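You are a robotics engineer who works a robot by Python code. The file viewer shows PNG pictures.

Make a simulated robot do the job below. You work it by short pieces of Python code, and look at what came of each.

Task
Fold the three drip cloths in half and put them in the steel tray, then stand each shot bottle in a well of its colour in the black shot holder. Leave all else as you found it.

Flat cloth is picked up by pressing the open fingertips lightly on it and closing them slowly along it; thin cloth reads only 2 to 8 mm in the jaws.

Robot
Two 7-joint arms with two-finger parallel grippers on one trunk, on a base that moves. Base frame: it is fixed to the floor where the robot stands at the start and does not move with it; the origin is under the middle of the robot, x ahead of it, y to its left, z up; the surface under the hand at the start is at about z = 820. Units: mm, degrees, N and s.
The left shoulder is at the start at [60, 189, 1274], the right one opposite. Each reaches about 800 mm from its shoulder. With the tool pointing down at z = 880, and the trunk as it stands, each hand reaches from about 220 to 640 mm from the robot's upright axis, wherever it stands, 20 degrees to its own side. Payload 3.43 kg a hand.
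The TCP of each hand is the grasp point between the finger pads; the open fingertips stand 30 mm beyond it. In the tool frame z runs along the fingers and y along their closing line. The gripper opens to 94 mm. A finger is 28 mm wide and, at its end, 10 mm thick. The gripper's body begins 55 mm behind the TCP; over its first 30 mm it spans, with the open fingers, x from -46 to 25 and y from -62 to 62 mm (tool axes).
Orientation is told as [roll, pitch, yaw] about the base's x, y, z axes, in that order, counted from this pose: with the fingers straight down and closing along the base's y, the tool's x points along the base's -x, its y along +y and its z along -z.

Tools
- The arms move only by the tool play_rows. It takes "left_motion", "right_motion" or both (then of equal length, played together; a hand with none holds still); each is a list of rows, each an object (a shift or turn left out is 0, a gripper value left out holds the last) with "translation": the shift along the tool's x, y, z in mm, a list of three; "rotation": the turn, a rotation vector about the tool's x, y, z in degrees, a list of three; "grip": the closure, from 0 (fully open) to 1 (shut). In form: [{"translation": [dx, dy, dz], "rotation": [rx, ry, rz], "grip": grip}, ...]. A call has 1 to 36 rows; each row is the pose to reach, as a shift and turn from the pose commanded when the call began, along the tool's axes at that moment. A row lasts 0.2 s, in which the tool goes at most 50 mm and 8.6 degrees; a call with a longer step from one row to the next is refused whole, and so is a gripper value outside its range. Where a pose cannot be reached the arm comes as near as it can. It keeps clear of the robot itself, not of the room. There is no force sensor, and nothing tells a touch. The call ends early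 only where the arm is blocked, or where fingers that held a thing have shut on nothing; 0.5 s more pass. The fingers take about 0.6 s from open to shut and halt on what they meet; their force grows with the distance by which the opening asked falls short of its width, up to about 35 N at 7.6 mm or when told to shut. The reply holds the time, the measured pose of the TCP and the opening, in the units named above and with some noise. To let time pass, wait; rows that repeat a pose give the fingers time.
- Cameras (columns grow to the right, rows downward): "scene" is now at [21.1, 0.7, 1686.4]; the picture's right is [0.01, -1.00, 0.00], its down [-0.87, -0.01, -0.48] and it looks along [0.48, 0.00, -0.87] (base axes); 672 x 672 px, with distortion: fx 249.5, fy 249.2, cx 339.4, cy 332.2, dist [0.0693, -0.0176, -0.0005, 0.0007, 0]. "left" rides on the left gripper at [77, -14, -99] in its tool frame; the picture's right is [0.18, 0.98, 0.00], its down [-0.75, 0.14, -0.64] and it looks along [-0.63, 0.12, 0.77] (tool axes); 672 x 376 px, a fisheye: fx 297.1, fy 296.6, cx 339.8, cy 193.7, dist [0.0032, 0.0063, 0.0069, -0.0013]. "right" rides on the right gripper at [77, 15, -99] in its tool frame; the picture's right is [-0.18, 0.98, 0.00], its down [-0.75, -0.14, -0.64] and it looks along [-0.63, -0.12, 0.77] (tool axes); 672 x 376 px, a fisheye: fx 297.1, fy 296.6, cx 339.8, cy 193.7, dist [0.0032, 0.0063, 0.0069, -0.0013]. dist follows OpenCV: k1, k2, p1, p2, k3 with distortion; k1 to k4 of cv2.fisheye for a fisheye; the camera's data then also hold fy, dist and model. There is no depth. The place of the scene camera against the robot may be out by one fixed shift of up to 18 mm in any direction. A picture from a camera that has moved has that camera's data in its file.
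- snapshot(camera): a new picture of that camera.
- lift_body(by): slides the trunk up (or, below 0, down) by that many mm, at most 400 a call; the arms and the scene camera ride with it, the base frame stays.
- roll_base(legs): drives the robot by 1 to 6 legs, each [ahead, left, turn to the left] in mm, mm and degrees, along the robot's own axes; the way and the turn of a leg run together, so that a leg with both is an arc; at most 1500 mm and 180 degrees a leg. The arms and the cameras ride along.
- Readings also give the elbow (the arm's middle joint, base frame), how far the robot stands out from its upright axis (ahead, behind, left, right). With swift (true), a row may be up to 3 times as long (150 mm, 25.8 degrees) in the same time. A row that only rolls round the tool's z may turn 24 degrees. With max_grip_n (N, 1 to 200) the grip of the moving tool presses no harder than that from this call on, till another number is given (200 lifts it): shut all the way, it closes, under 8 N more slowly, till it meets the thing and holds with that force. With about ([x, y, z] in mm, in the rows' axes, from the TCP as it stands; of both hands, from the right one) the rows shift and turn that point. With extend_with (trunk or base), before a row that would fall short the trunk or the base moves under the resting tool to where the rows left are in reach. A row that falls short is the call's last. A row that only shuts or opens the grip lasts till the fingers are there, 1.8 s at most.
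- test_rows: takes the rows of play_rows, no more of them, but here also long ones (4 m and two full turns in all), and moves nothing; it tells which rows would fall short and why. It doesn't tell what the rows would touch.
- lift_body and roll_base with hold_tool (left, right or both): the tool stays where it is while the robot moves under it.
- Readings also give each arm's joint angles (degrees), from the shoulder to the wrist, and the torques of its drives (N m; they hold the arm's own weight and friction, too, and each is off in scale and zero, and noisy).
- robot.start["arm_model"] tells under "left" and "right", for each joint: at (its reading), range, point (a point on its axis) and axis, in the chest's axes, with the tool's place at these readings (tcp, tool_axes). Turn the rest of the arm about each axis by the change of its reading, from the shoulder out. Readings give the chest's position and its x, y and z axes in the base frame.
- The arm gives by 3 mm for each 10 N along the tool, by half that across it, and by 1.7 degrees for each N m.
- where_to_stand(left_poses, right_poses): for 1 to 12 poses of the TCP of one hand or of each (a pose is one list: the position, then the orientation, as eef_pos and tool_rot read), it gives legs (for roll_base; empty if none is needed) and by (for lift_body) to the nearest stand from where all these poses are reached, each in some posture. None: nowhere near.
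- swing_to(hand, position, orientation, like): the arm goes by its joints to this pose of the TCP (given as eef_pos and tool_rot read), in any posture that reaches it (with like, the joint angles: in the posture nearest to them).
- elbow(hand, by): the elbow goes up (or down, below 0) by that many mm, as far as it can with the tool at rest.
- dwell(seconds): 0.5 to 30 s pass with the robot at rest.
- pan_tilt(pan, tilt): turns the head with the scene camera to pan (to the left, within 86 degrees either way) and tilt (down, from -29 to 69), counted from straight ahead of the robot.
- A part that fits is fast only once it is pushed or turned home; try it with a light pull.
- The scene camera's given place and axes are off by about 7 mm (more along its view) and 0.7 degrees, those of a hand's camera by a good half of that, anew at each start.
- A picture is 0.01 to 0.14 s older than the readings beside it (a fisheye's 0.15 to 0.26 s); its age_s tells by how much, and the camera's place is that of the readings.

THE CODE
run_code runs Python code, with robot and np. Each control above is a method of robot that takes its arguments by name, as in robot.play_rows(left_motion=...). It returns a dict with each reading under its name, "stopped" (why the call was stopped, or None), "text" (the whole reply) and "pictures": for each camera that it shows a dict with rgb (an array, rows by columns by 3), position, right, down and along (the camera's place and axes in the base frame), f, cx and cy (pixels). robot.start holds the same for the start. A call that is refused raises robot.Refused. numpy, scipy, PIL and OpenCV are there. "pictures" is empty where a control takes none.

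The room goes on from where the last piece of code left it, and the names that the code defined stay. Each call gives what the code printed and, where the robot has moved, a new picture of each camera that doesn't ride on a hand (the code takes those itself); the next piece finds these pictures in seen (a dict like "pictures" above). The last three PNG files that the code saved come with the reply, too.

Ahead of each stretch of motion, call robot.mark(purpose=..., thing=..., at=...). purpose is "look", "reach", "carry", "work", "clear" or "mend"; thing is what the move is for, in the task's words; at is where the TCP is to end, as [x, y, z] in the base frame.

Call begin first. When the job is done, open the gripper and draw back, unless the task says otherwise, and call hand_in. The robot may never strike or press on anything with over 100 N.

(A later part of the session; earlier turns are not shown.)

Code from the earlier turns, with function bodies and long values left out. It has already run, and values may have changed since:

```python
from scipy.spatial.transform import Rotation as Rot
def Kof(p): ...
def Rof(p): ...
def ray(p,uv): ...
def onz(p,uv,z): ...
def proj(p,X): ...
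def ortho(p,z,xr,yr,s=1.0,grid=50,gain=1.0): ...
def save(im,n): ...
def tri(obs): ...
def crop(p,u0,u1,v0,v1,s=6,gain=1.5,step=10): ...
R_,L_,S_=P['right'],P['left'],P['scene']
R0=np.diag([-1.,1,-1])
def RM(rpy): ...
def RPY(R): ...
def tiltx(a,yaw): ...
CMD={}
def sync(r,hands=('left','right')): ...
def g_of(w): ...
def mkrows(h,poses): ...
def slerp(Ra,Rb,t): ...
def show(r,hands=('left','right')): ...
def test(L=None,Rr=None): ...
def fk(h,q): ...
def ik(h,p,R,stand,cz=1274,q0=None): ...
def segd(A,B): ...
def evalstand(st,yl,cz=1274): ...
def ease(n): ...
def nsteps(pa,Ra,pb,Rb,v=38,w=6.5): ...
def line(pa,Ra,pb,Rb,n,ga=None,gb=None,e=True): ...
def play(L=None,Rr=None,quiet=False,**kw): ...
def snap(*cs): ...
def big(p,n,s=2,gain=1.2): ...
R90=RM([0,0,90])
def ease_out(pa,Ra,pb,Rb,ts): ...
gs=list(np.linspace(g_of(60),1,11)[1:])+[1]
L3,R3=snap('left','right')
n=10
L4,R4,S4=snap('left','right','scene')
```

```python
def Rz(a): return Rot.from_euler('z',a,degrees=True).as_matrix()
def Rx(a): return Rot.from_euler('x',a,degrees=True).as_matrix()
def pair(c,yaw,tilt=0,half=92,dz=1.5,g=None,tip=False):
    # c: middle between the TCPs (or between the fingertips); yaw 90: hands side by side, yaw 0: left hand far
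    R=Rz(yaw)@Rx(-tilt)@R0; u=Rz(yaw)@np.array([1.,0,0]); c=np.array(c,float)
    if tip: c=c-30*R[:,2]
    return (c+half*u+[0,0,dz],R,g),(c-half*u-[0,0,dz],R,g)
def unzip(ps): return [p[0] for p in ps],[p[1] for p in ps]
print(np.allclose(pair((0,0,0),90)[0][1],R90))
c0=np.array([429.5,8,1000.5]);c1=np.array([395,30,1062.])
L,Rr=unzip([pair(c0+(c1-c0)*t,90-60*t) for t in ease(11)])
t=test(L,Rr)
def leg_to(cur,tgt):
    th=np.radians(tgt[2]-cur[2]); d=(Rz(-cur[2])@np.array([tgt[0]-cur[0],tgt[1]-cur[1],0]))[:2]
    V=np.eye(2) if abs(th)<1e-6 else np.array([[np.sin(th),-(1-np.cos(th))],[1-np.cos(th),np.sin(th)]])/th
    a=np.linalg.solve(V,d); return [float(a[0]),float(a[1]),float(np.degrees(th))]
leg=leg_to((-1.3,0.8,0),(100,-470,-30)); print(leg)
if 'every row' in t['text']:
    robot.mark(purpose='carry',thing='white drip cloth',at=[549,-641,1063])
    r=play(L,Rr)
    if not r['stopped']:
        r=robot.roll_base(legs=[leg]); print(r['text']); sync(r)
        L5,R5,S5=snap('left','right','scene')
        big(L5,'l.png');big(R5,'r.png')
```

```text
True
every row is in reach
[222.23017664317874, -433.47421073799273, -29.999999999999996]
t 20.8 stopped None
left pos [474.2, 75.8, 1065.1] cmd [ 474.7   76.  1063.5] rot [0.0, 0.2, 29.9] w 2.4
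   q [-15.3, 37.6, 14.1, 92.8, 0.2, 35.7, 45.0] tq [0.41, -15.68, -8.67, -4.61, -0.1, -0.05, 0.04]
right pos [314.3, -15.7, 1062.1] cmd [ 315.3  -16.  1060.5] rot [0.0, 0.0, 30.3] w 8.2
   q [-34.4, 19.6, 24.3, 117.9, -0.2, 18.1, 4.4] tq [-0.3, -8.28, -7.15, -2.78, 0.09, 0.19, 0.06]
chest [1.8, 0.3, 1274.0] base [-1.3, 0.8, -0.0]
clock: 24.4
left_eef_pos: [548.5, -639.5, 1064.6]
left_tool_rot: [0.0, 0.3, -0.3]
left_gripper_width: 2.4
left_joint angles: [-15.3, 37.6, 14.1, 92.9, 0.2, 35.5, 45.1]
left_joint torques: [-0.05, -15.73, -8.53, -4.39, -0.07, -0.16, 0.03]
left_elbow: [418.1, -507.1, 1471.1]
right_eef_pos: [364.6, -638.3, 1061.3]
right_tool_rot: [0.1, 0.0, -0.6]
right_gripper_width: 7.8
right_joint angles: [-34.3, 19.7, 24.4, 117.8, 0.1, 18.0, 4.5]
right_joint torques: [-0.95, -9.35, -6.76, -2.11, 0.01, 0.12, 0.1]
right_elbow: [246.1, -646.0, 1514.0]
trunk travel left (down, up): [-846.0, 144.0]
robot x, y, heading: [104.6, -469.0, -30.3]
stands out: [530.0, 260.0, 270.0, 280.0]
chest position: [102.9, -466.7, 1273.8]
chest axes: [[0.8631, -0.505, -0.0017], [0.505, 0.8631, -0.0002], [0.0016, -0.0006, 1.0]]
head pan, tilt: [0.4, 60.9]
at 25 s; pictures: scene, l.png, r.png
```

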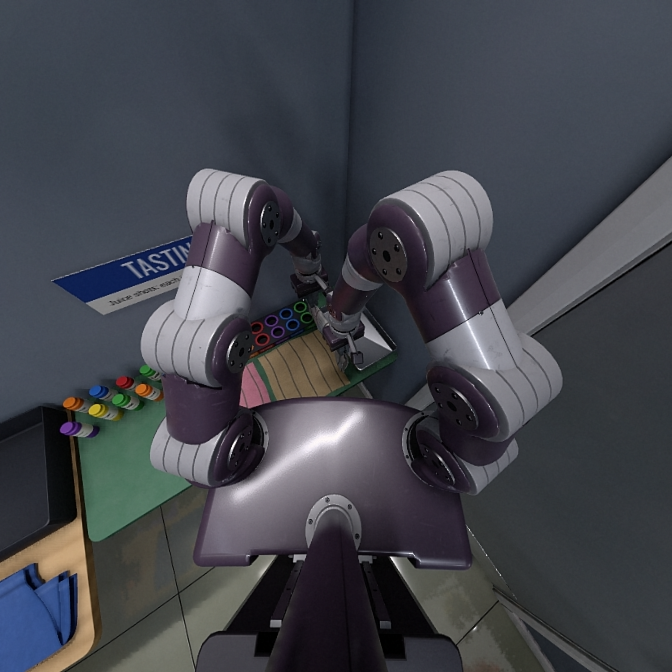

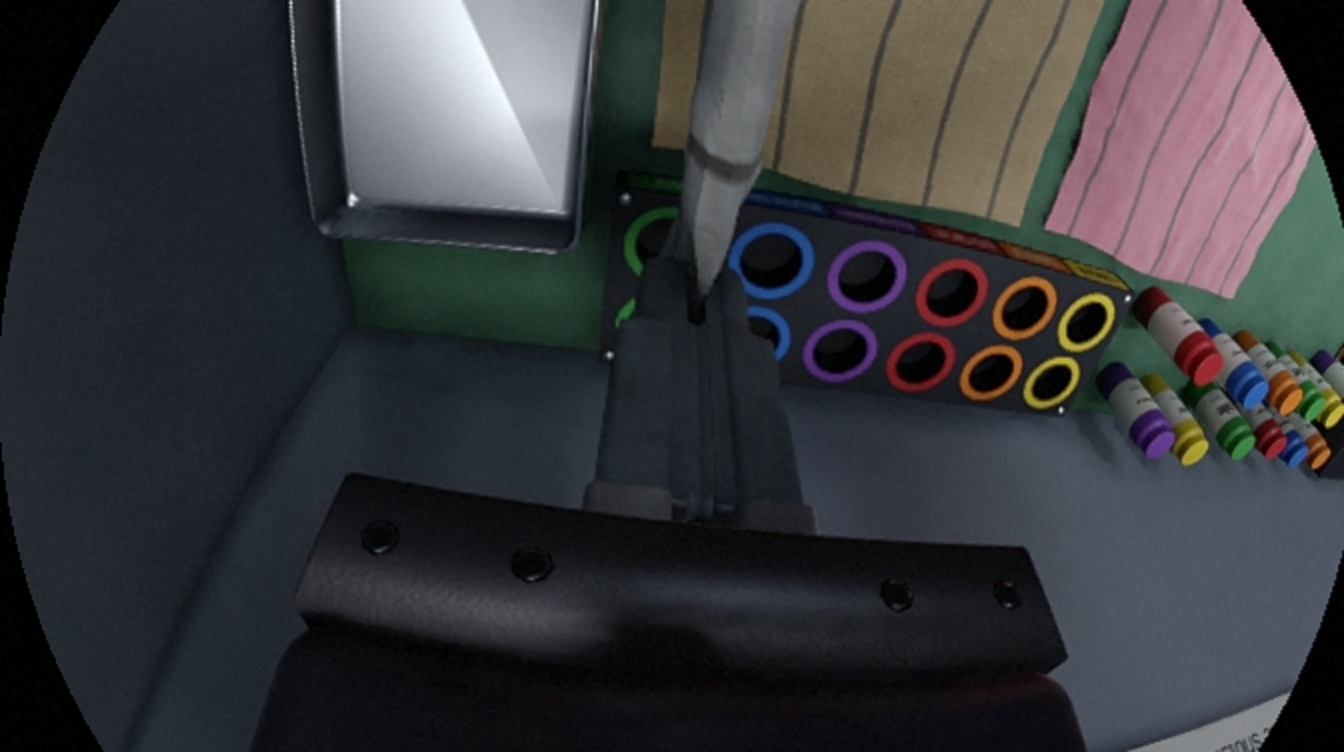

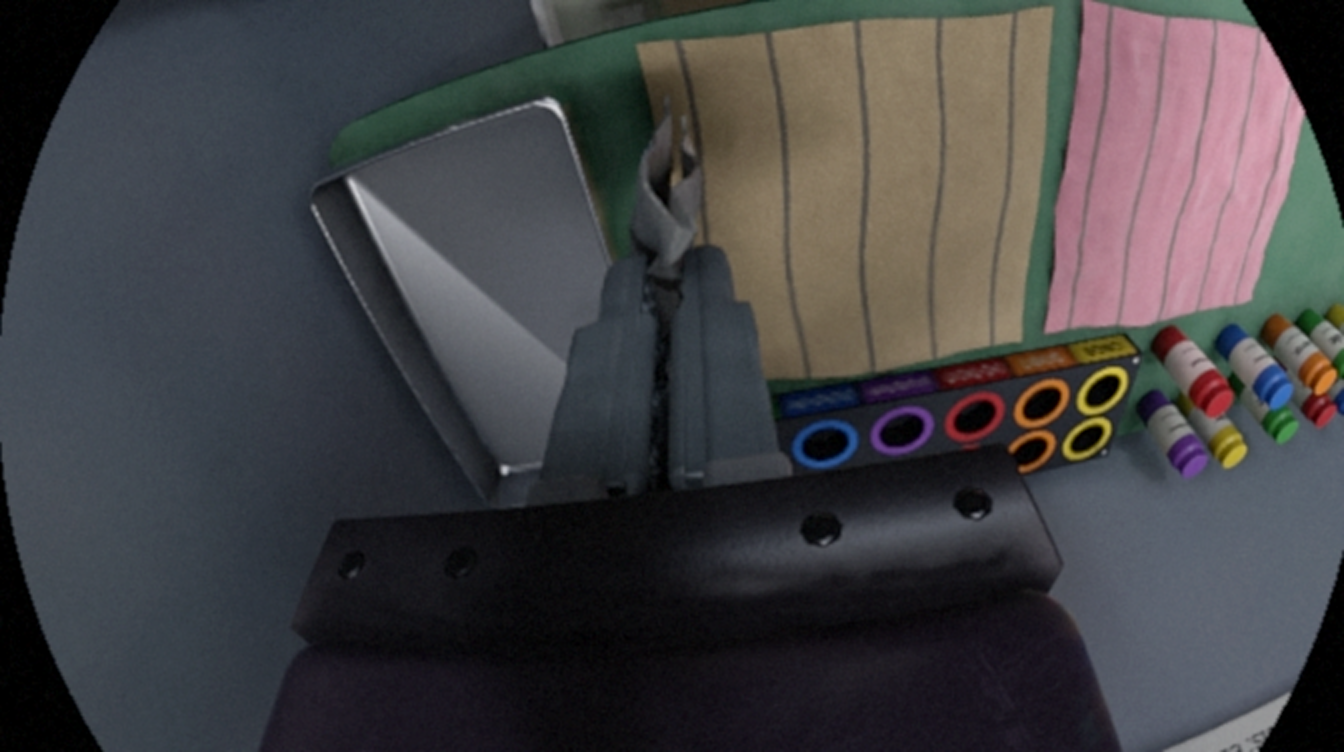

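```python
save(np.hstack([ortho(L5,861,(280,740),(-900,-600),2,20,1.5),ortho(R5,861,(280,740),(-900,-600),2,20,1.5)]),'a.png')
save(np.hstack([ortho(L5,821,(280,740),(-900,-600),2,20,1.5),ortho(R5,821,(280,740),(-900,-600),2,20,1.5)]),'b.png')
print(tri([(L5,(161,116)),(R5,(243,249)),(R_,(85,291))]))
print(tri([(L5,(176.5,100)),(R5,(252.5,235)),(R_,(91,277.5))]))
save(np.vstack([ortho(L5,821,(280,740),(-700,-100),1.5,50,1.5),ortho(R5,821,(280,740),(-700,-100),1.5,50,1.5)]),'c.png')
```

```text
(array([ 630.2, -854.1,  858.3]), [array([-3.4, -5.7]), array([1.9, 3.1]), array([ 1.5, -0.1])])
(array([ 624.3, -844.6,  825.3]), [array([-1.3, -3.8]), array([-0.1, -0.2]), array([1.5, 1.7])])
at 25 s; pictures: a.png, b.png, c.png
```

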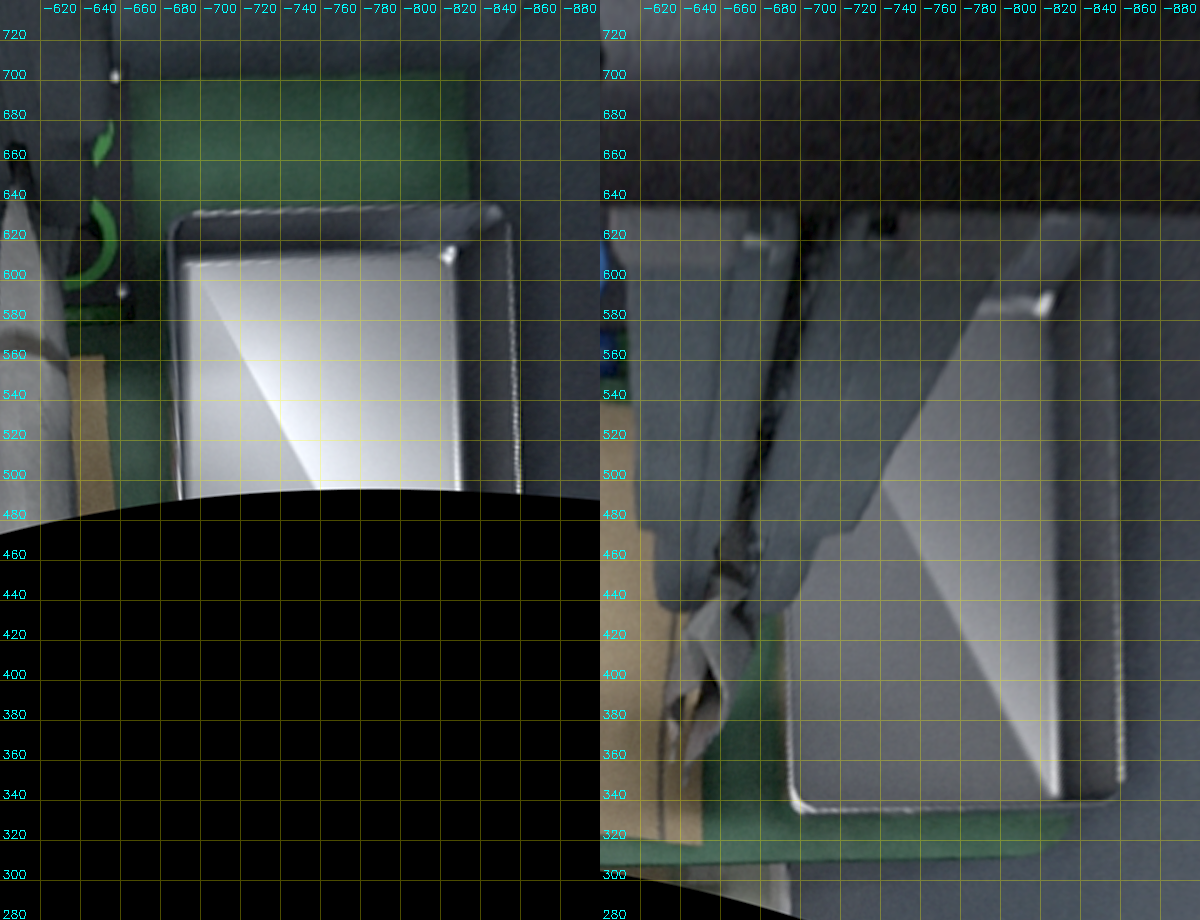

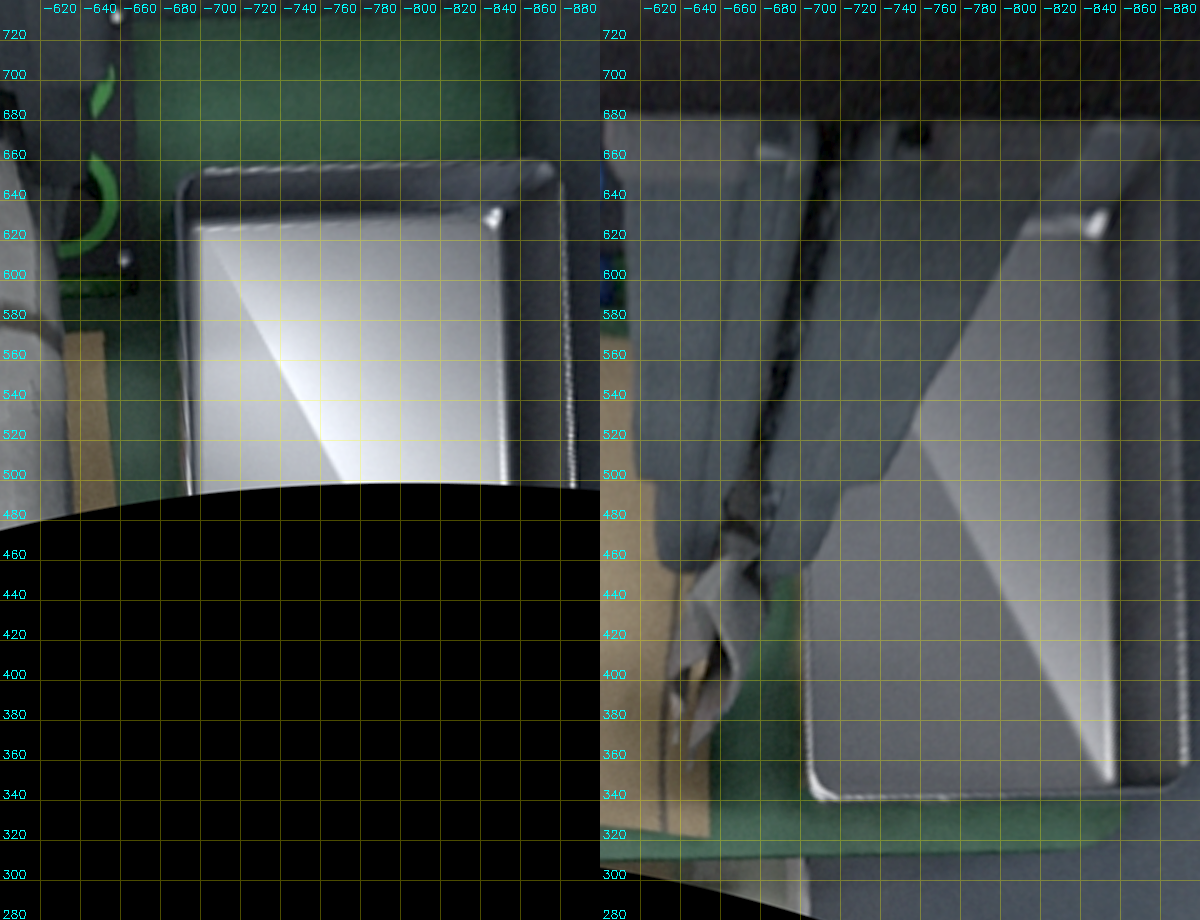

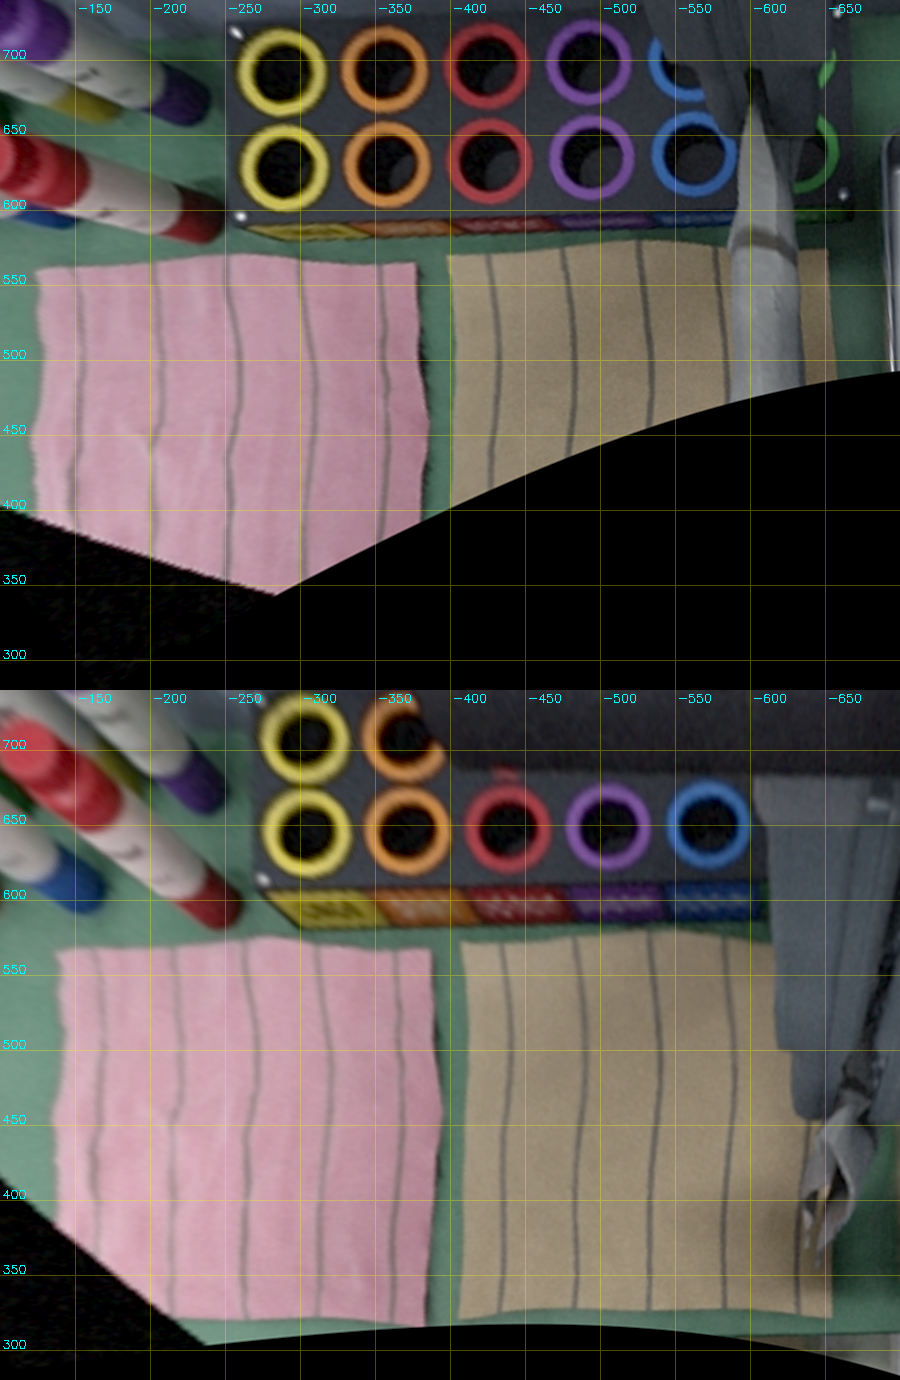

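```python
from scipy.interpolate import PchipInterpolator
def pairpath(keys,n,half=92,dz=1.5):
    # keys: (time, x,y,z of the fingertips' middle, yaw, tilt)
    K=np.array(keys,float); f=PchipInterpolator(K[:,0],K[:,1:])
    out=[]
    for t in ease(n):
        v=f(K[0,0]+t*(K[-1,0]-K[0,0])); out.append(pair(v[:3],v[3],v[4],half,dz,tip=True))
    return unzip(out)
def maxstep(h,M):
    ps=[CMD[h]]+[m[:2] for m in M]
    return round(max(np.linalg.norm(ps[i+1][0]-ps[i][0]) for i in range(len(M))),1),round(max(np.degrees(Rot.from_matrix(ps[i][1].T@ps[i+1][1]).magnitude()) for i in range(len(M))),1)
L,Rr=pairpath([(0,456.5,-639,1033,-0.4,0),(1,475,-720,1010,0.5,12),(1.8,484,-795,972,1.2,25),(2.3,485,-826,942,1.2,30)],13)
print(maxstep('left',L),maxstep('right',Rr))
def laypath(zf,y0=-826,ye=-738,h0=119,he=13,n=12,t0=30,t1=22,x=485):
    out=[]
    for t in np.arange(1,n+1)/n:
        ph=t*np.pi/2
        y=y0+(ye-y0)*np.sin(ph); z=zf+he+(h0-he)*(0.75*np.cos(ph)+0.25*(1-t)**1.5)
        out.append(pair((x,y,z),1.2,t0+(t1-t0)*t,tip=True))
    return unzip(out)
Ll,Rl=laypath(823)
t=test(L+Ll,Rr+Rl)
if 'every row' in t['text']:
    robot.mark(purpose='carry',thing='white drip cloth',at=list(L[-1][0]))
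    r=play(L,Rr)
    L6,R6,S6=snap('left','right','scene')
    big(L6,'l.png');big(R6,'r.png');save(crop(S6,280,430,260,400,7,1.3),'a.png')
```

```text
(np.float64(22.7), np.float64(3.9)) (np.float64(23.4), np.float64(3.9))
every row is in reach
t 28.9 stopped None
left pos [576.7, -810.3, 968.9] cmd [ 576.7 -809.1  969.5] rot [-29.7, -0.1, 1.1] w 2.4
   q [-18.7, 61.2, 20.0, 60.8, 53.9, 23.1, 2.4] tq [0.28, -19.95, -10.06, -4.76, 0.19, -0.21, 0.23]
right pos [392.5, -813.2, 966.6] cmd [ 392.7 -812.9  966.5] rot [-30.0, 0.0, 1.3] w 7.5
   q [-21.7, 28.7, 53.6, 84.3, -76.8, 30.4, 63.4] tq [-0.71, -10.65, -7.67, -1.79, -0.03, 0.53, 0.07]
chest [103.3, -467.6, 1273.9] base [104.6, -469.0, -30.3]
at 30 s; pictures: scene, l.png, r.png, a.png
```

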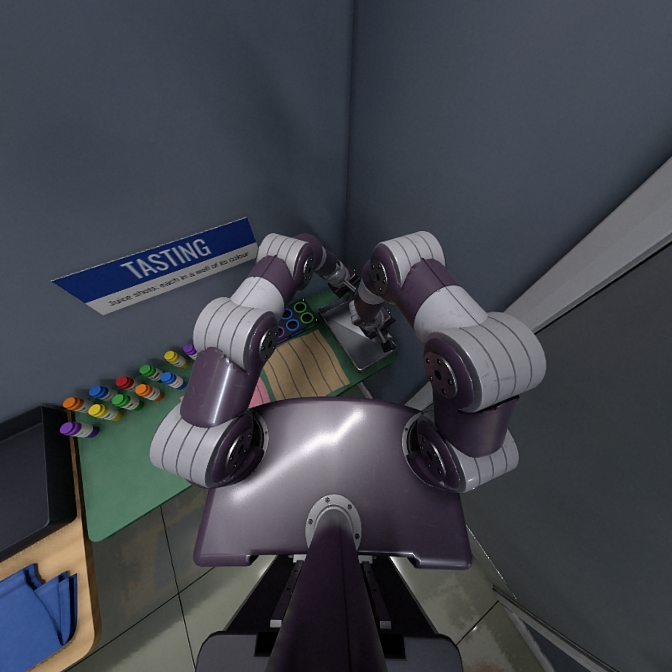

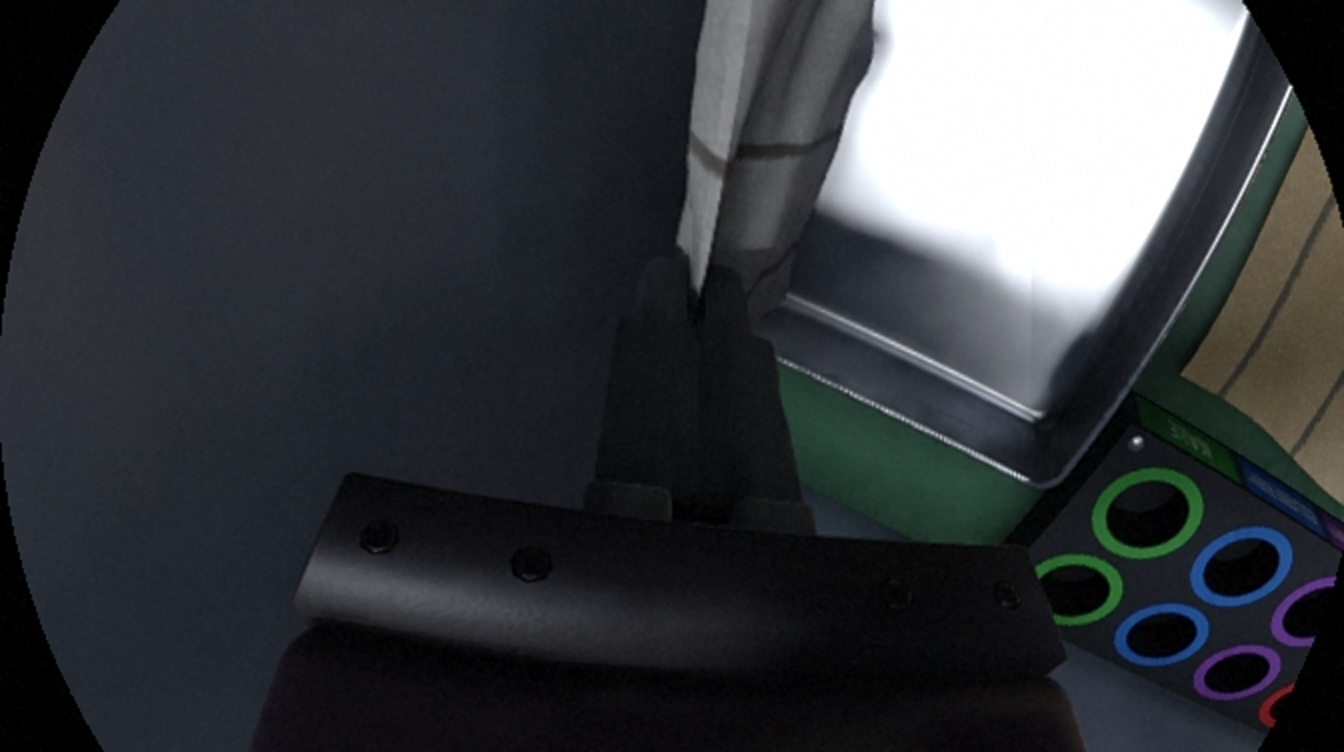

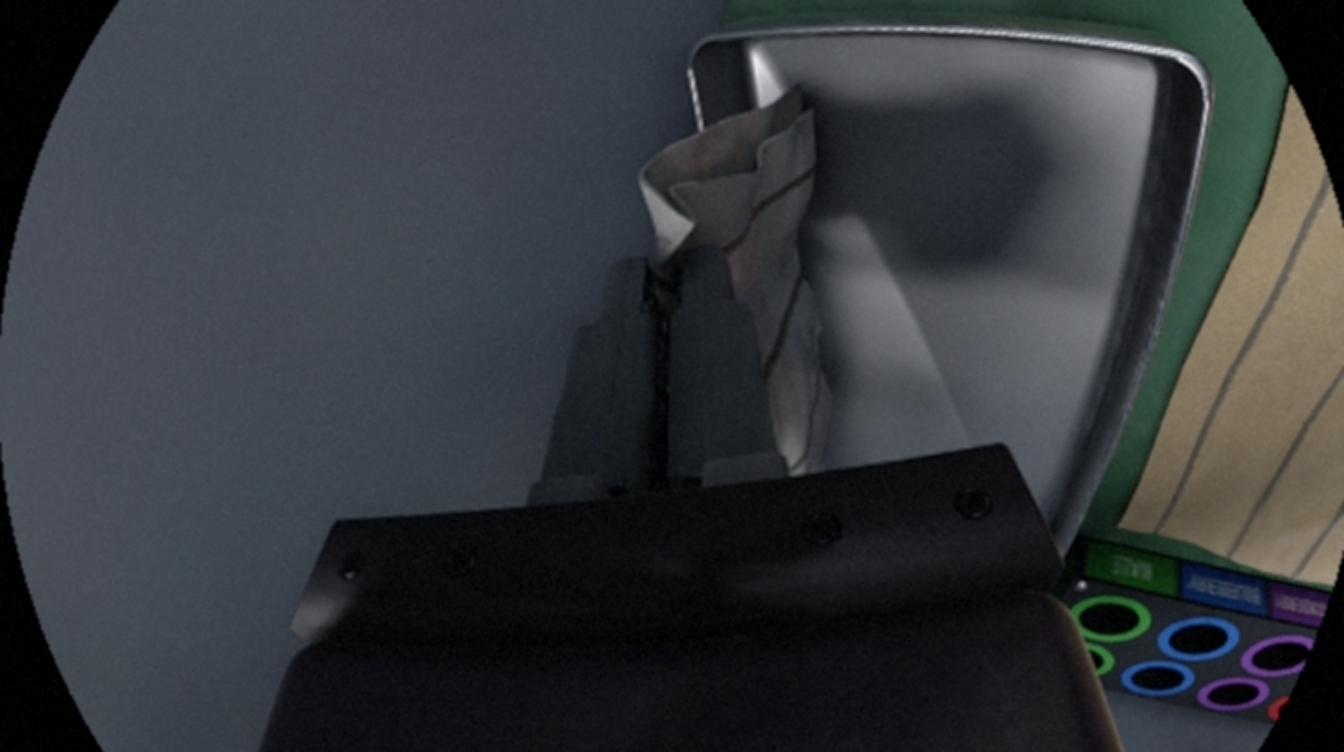

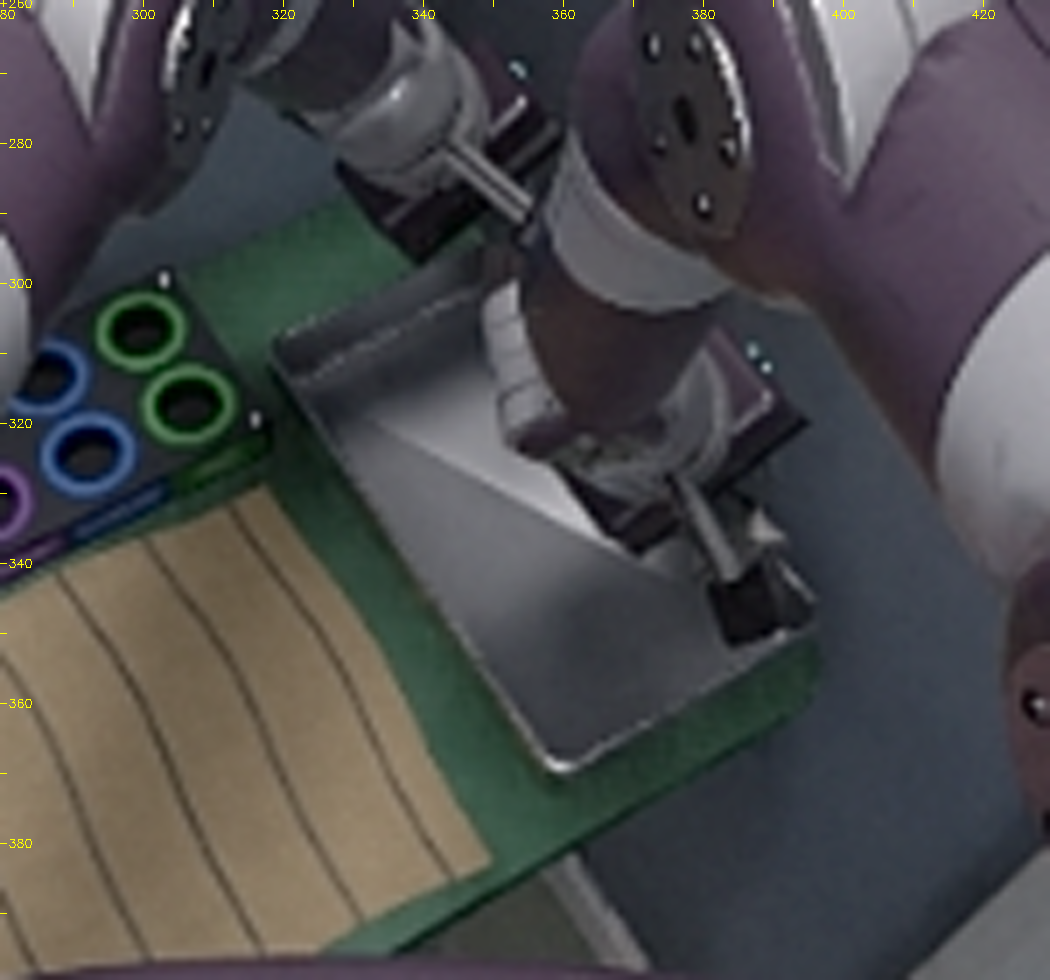

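```python
print(CMD)
for z in (826,836,846): print(z, onz(R6,[(400,43),(406,55)],z), onz(L6,[(392,152),(440,20),(415,85)],z))
save(np.hstack([ortho(L6,830,(280,740),(-900,-600),2,20,1.5),ortho(R6,830,(280,740),(-900,-600),2,20,1.5)]),'a.png')
save(np.hstack([ortho(L6,861,(280,740),(-900,-600),2,20,1.5),ortho(R6,861,(280,740),(-900,-600),2,20,1.5)]),'b.png')
for a in Ll: print(a[0]+30*a[1][:,2])
```

```text
{'left': [array([ 576.7, -809.1,  969.5]), array([[-1. , -0. ,  0. ],
       [-0. ,  0.9, -0.5],
       [ 0. , -0.5, -0.9]])], 'right': [array([ 392.7, -812.9,  966.5]), array([[-1. , -0. ,  0. ],
       [-0. ,  0.9, -0.5],
       [ 0. , -0.5, -0.9]])]}
826 [[ 366.2 -834.6  826. ]
 [ 376.  -830.6  826. ]] [[ 632.6 -822.9  826. ]
 [ 507.2 -820.1  826. ]
 [ 565.  -823.   826. ]]
836 [[ 363.8 -830.9  836. ]
 [ 373.1 -827.   836. ]] [[ 627.  -820.9  836. ]
 [ 506.8 -818.2  836. ]
 [ 562.3 -821.   836. ]]
846 [[ 361.4 -827.2  846. ]
 [ 370.3 -823.5  846. ]] [[ 621.4 -818.8  846. ]
 [ 506.5 -816.3  846. ]
 [ 559.5 -818.9  846. ]]
[ 577.  -812.6  939.6]
[ 577.  -801.3  934.5]
[ 577.  -790.4  928.2]
[ 577.  -780.1  920.8]
[ 577.  -770.5  912.4]
[ 577.  -761.8  903.1]
[ 577.  -754.3  893. ]
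[ 577.  -747.9  882.3]
[ 577.  -742.8  871.2]
[ 577.  -739.1  859.9]
[ 577.  -736.8  848.5]
[ 577.  -736.1  837.5]
at 30 s; pictures: a.png, b.png
```

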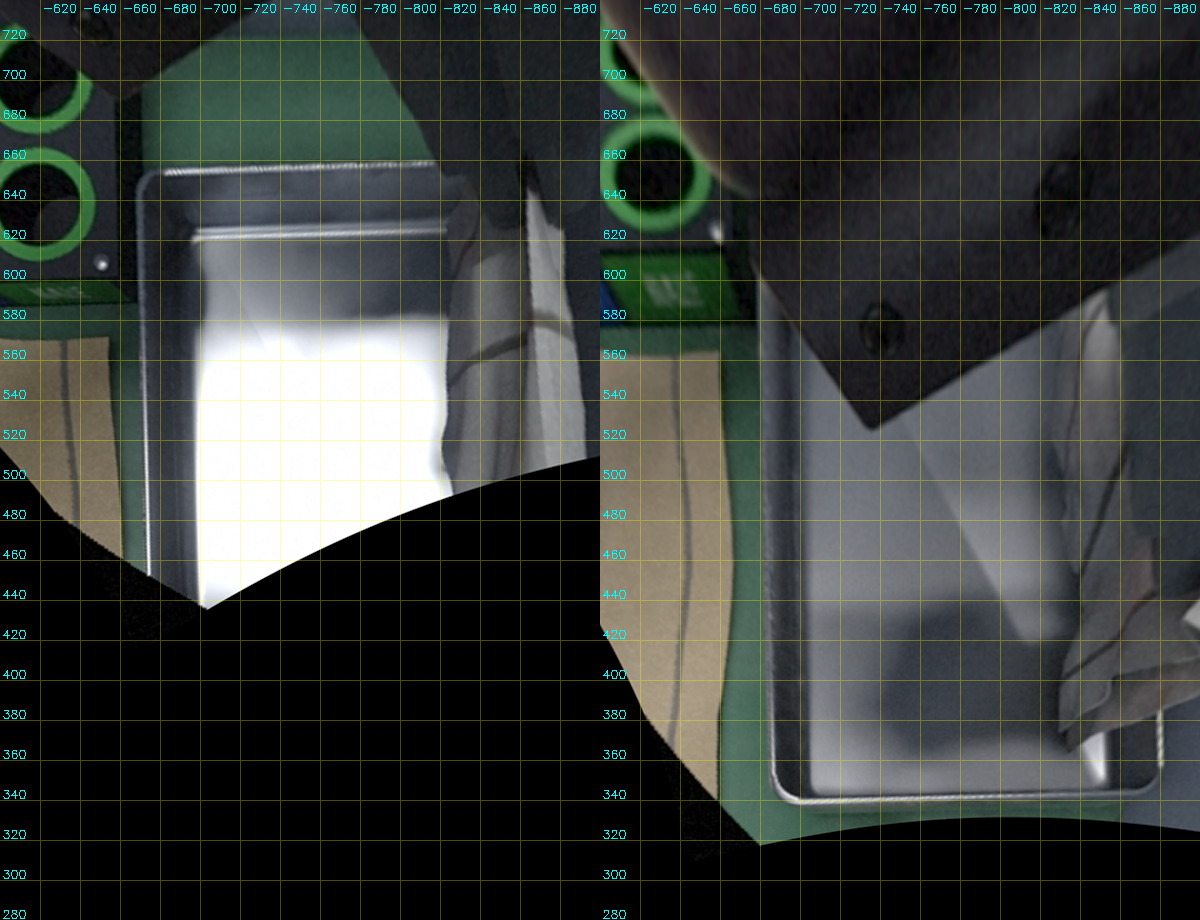

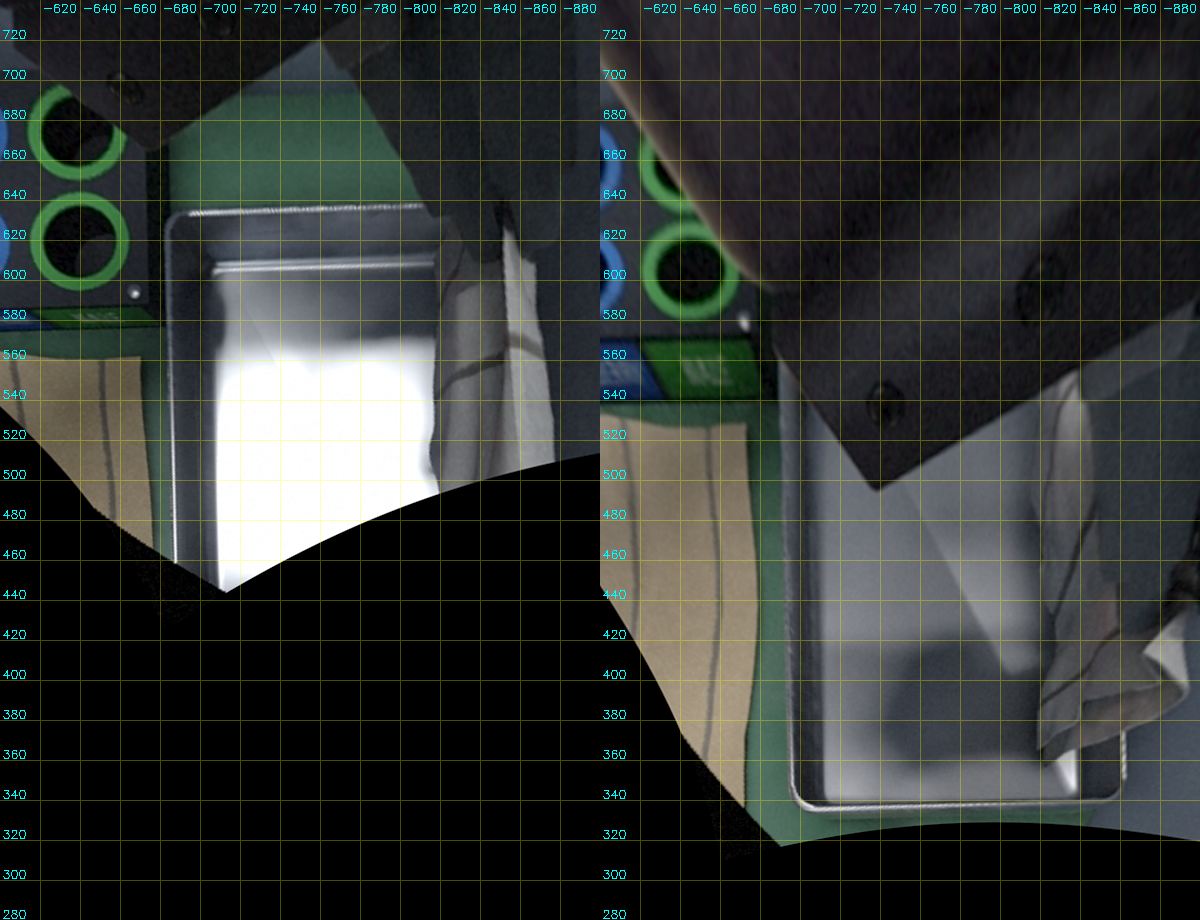

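```python
a=pair((483,-831,933),1.2,30,tip=True)
Ll,Rl=laypath(823,y0=-831,ye=-741,h0=106,he=13,n=12,x=482)
Ll=[a[0]]+Ll;Rl=[a[1]]+Rl
print(maxstep('left',Ll),maxstep('right',Rl))
t=test(Ll,Rl)
if 'every row' in t['text']:
    robot.mark(purpose='carry',thing='white drip cloth',at=[float(v) for v in Ll[-1][0]])
    r=play(Ll,Rl)
    L7,R7,S7=snap('left','right','scene')
    big(L7,'l.png');big(R7,'r.png');save(crop(S7,280,430,260,400,7,1.3),'a.png')
```

```text
(np.float64(13.6), np.float64(0.7)) (np.float64(13.6), np.float64(0.7))
every row is in reach
t 32.6 stopped None
left pos [574.5, -727.3, 866.2] cmd [ 573.7 -727.8  865.3] rot [-21.8, -0.1, 1.1] w 2.4
   q [-14.2, 67.9, 27.4, 58.4, 56.5, 18.0, -7.5] tq [-0.5, -17.23, -7.89, -3.97, 0.12, -0.2, 0.06]
right pos [389.8, -731.4, 862.5] cmd [ 389.8 -731.7  862.3] rot [-22.1, 0.1, 1.2] w 7.1
   q [-31.2, 45.5, 57.1, 70.1, -72.9, 23.2, 71.1] tq [-0.86, -11.22, -5.89, -1.51, 0.0, 0.36, 0.07]
chest [103.4, -466.5, 1273.9] base [104.6, -469.0, -30.3]
at 33 s; pictures: scene, l.png, r.png, a.png
```

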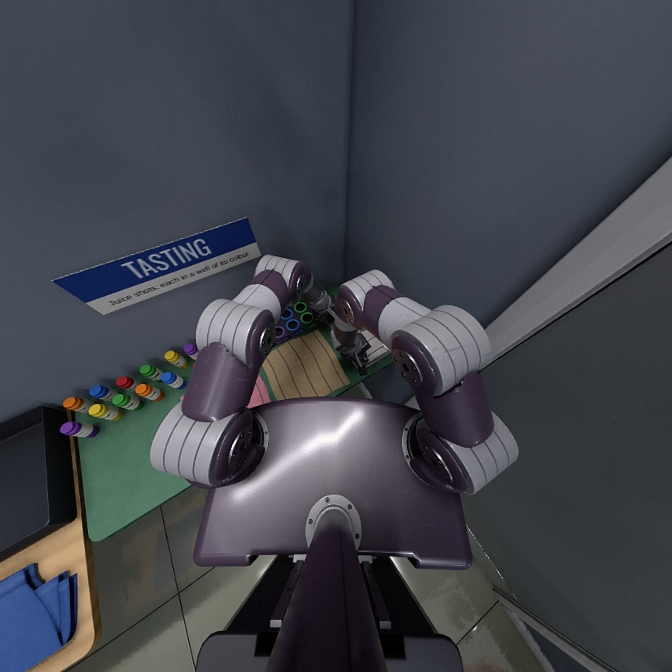

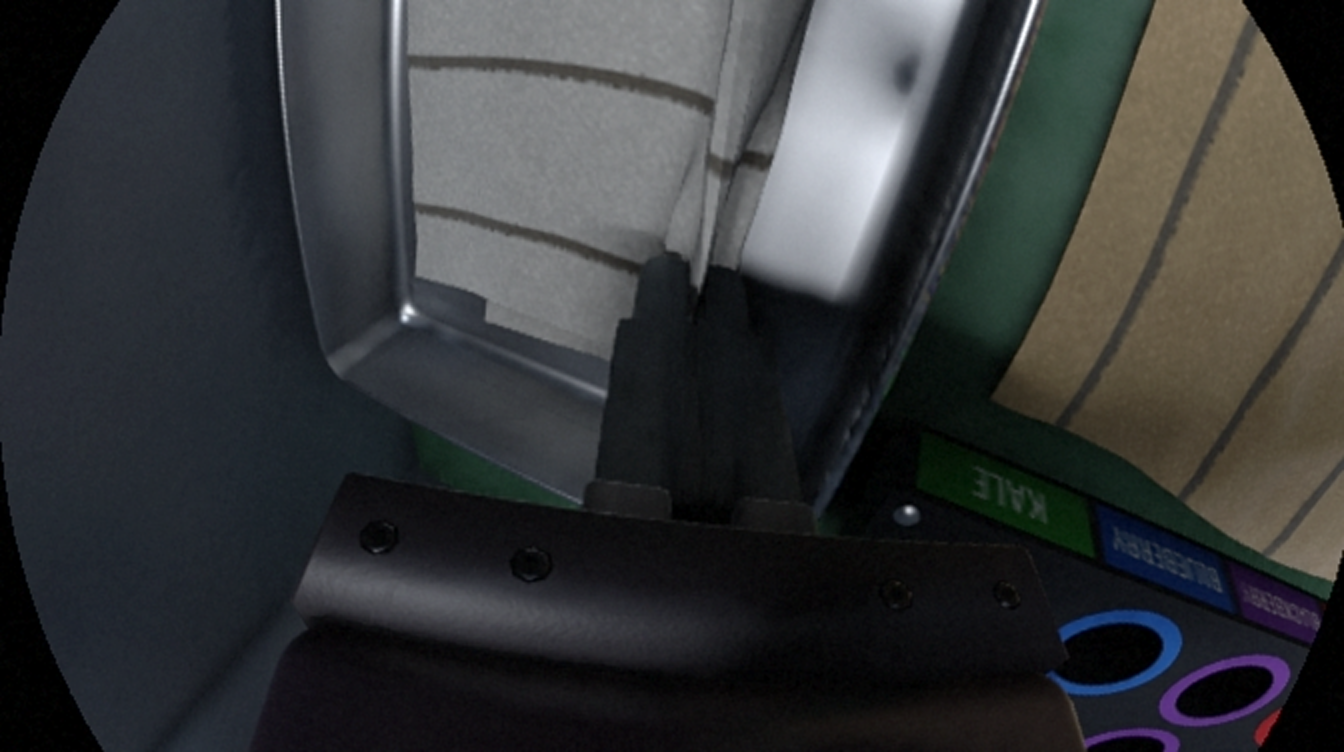

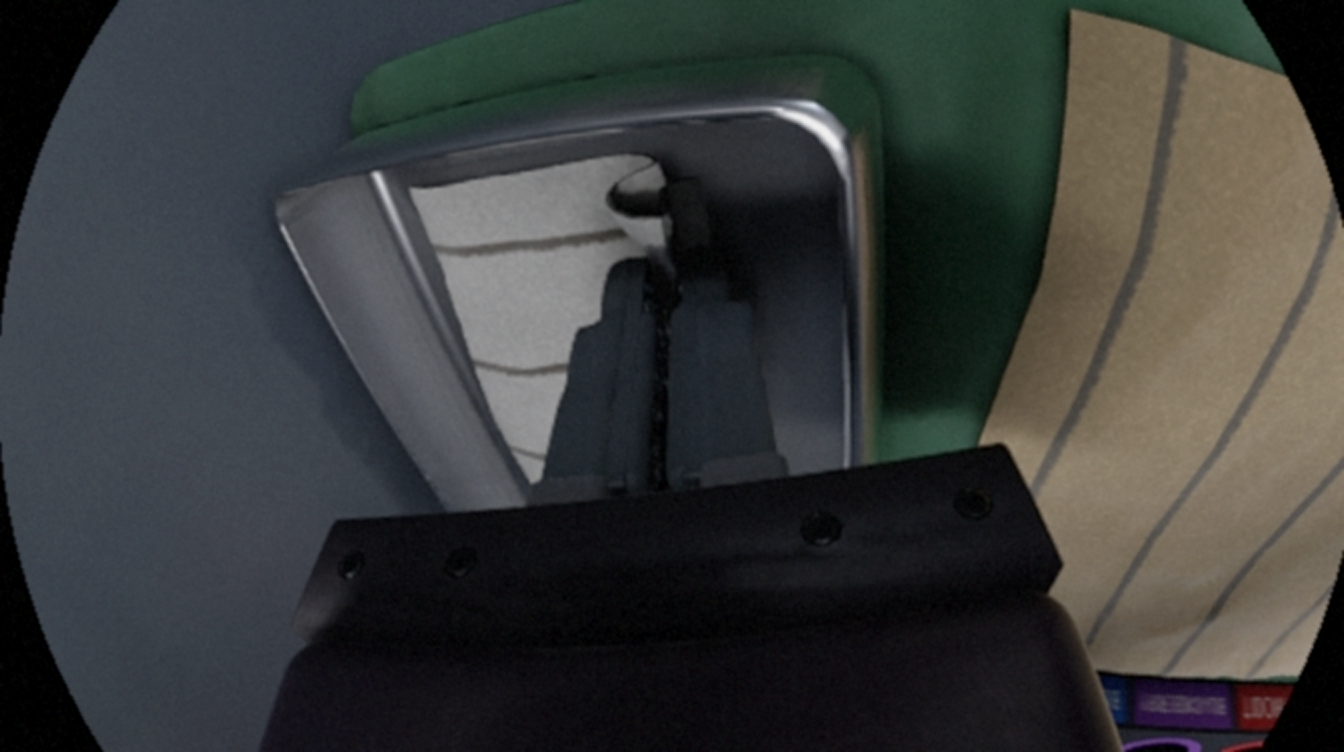

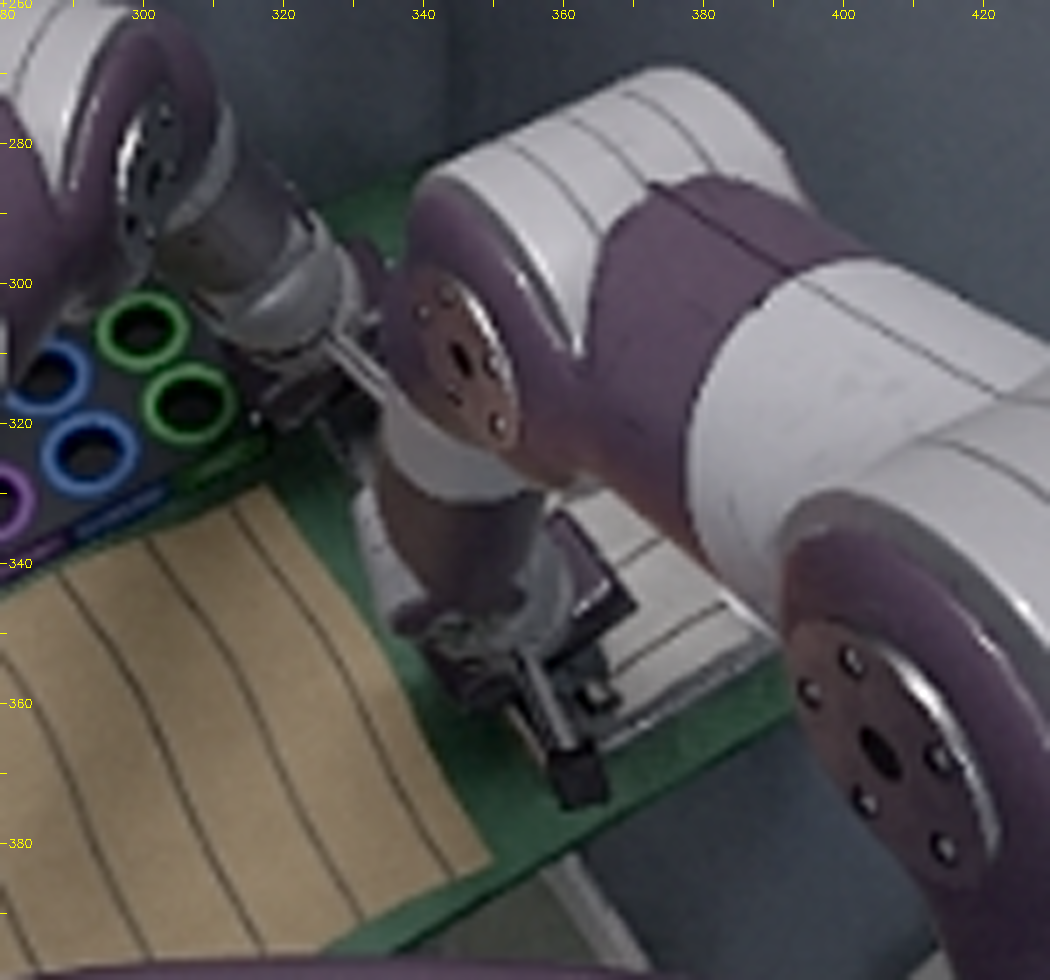

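```python
print(onz(L7,[(207.5,139),(243,160),(243.5,149)],826), onz(R7,[(205,93.5),(325,78)],826))
save(np.hstack([ortho(L7,826,(320,660),(-880,-660),3,20,1.5),ortho(R7,826,(320,660),(-880,-660),3,20,1.5)]),'a.png')
save(crop(R7,190,400,55,180,6,2.0),'b.png')
```

```text
[[ 613.9 -841.7  826. ]
 [ 619.  -808.   826. ]
 [ 609.7 -807.7  826. ]] [[ 356.9 -835.3  826. ]
 [ 354.2 -747.6  826. ]]
at 33 s; pictures: a.png, b.png
```

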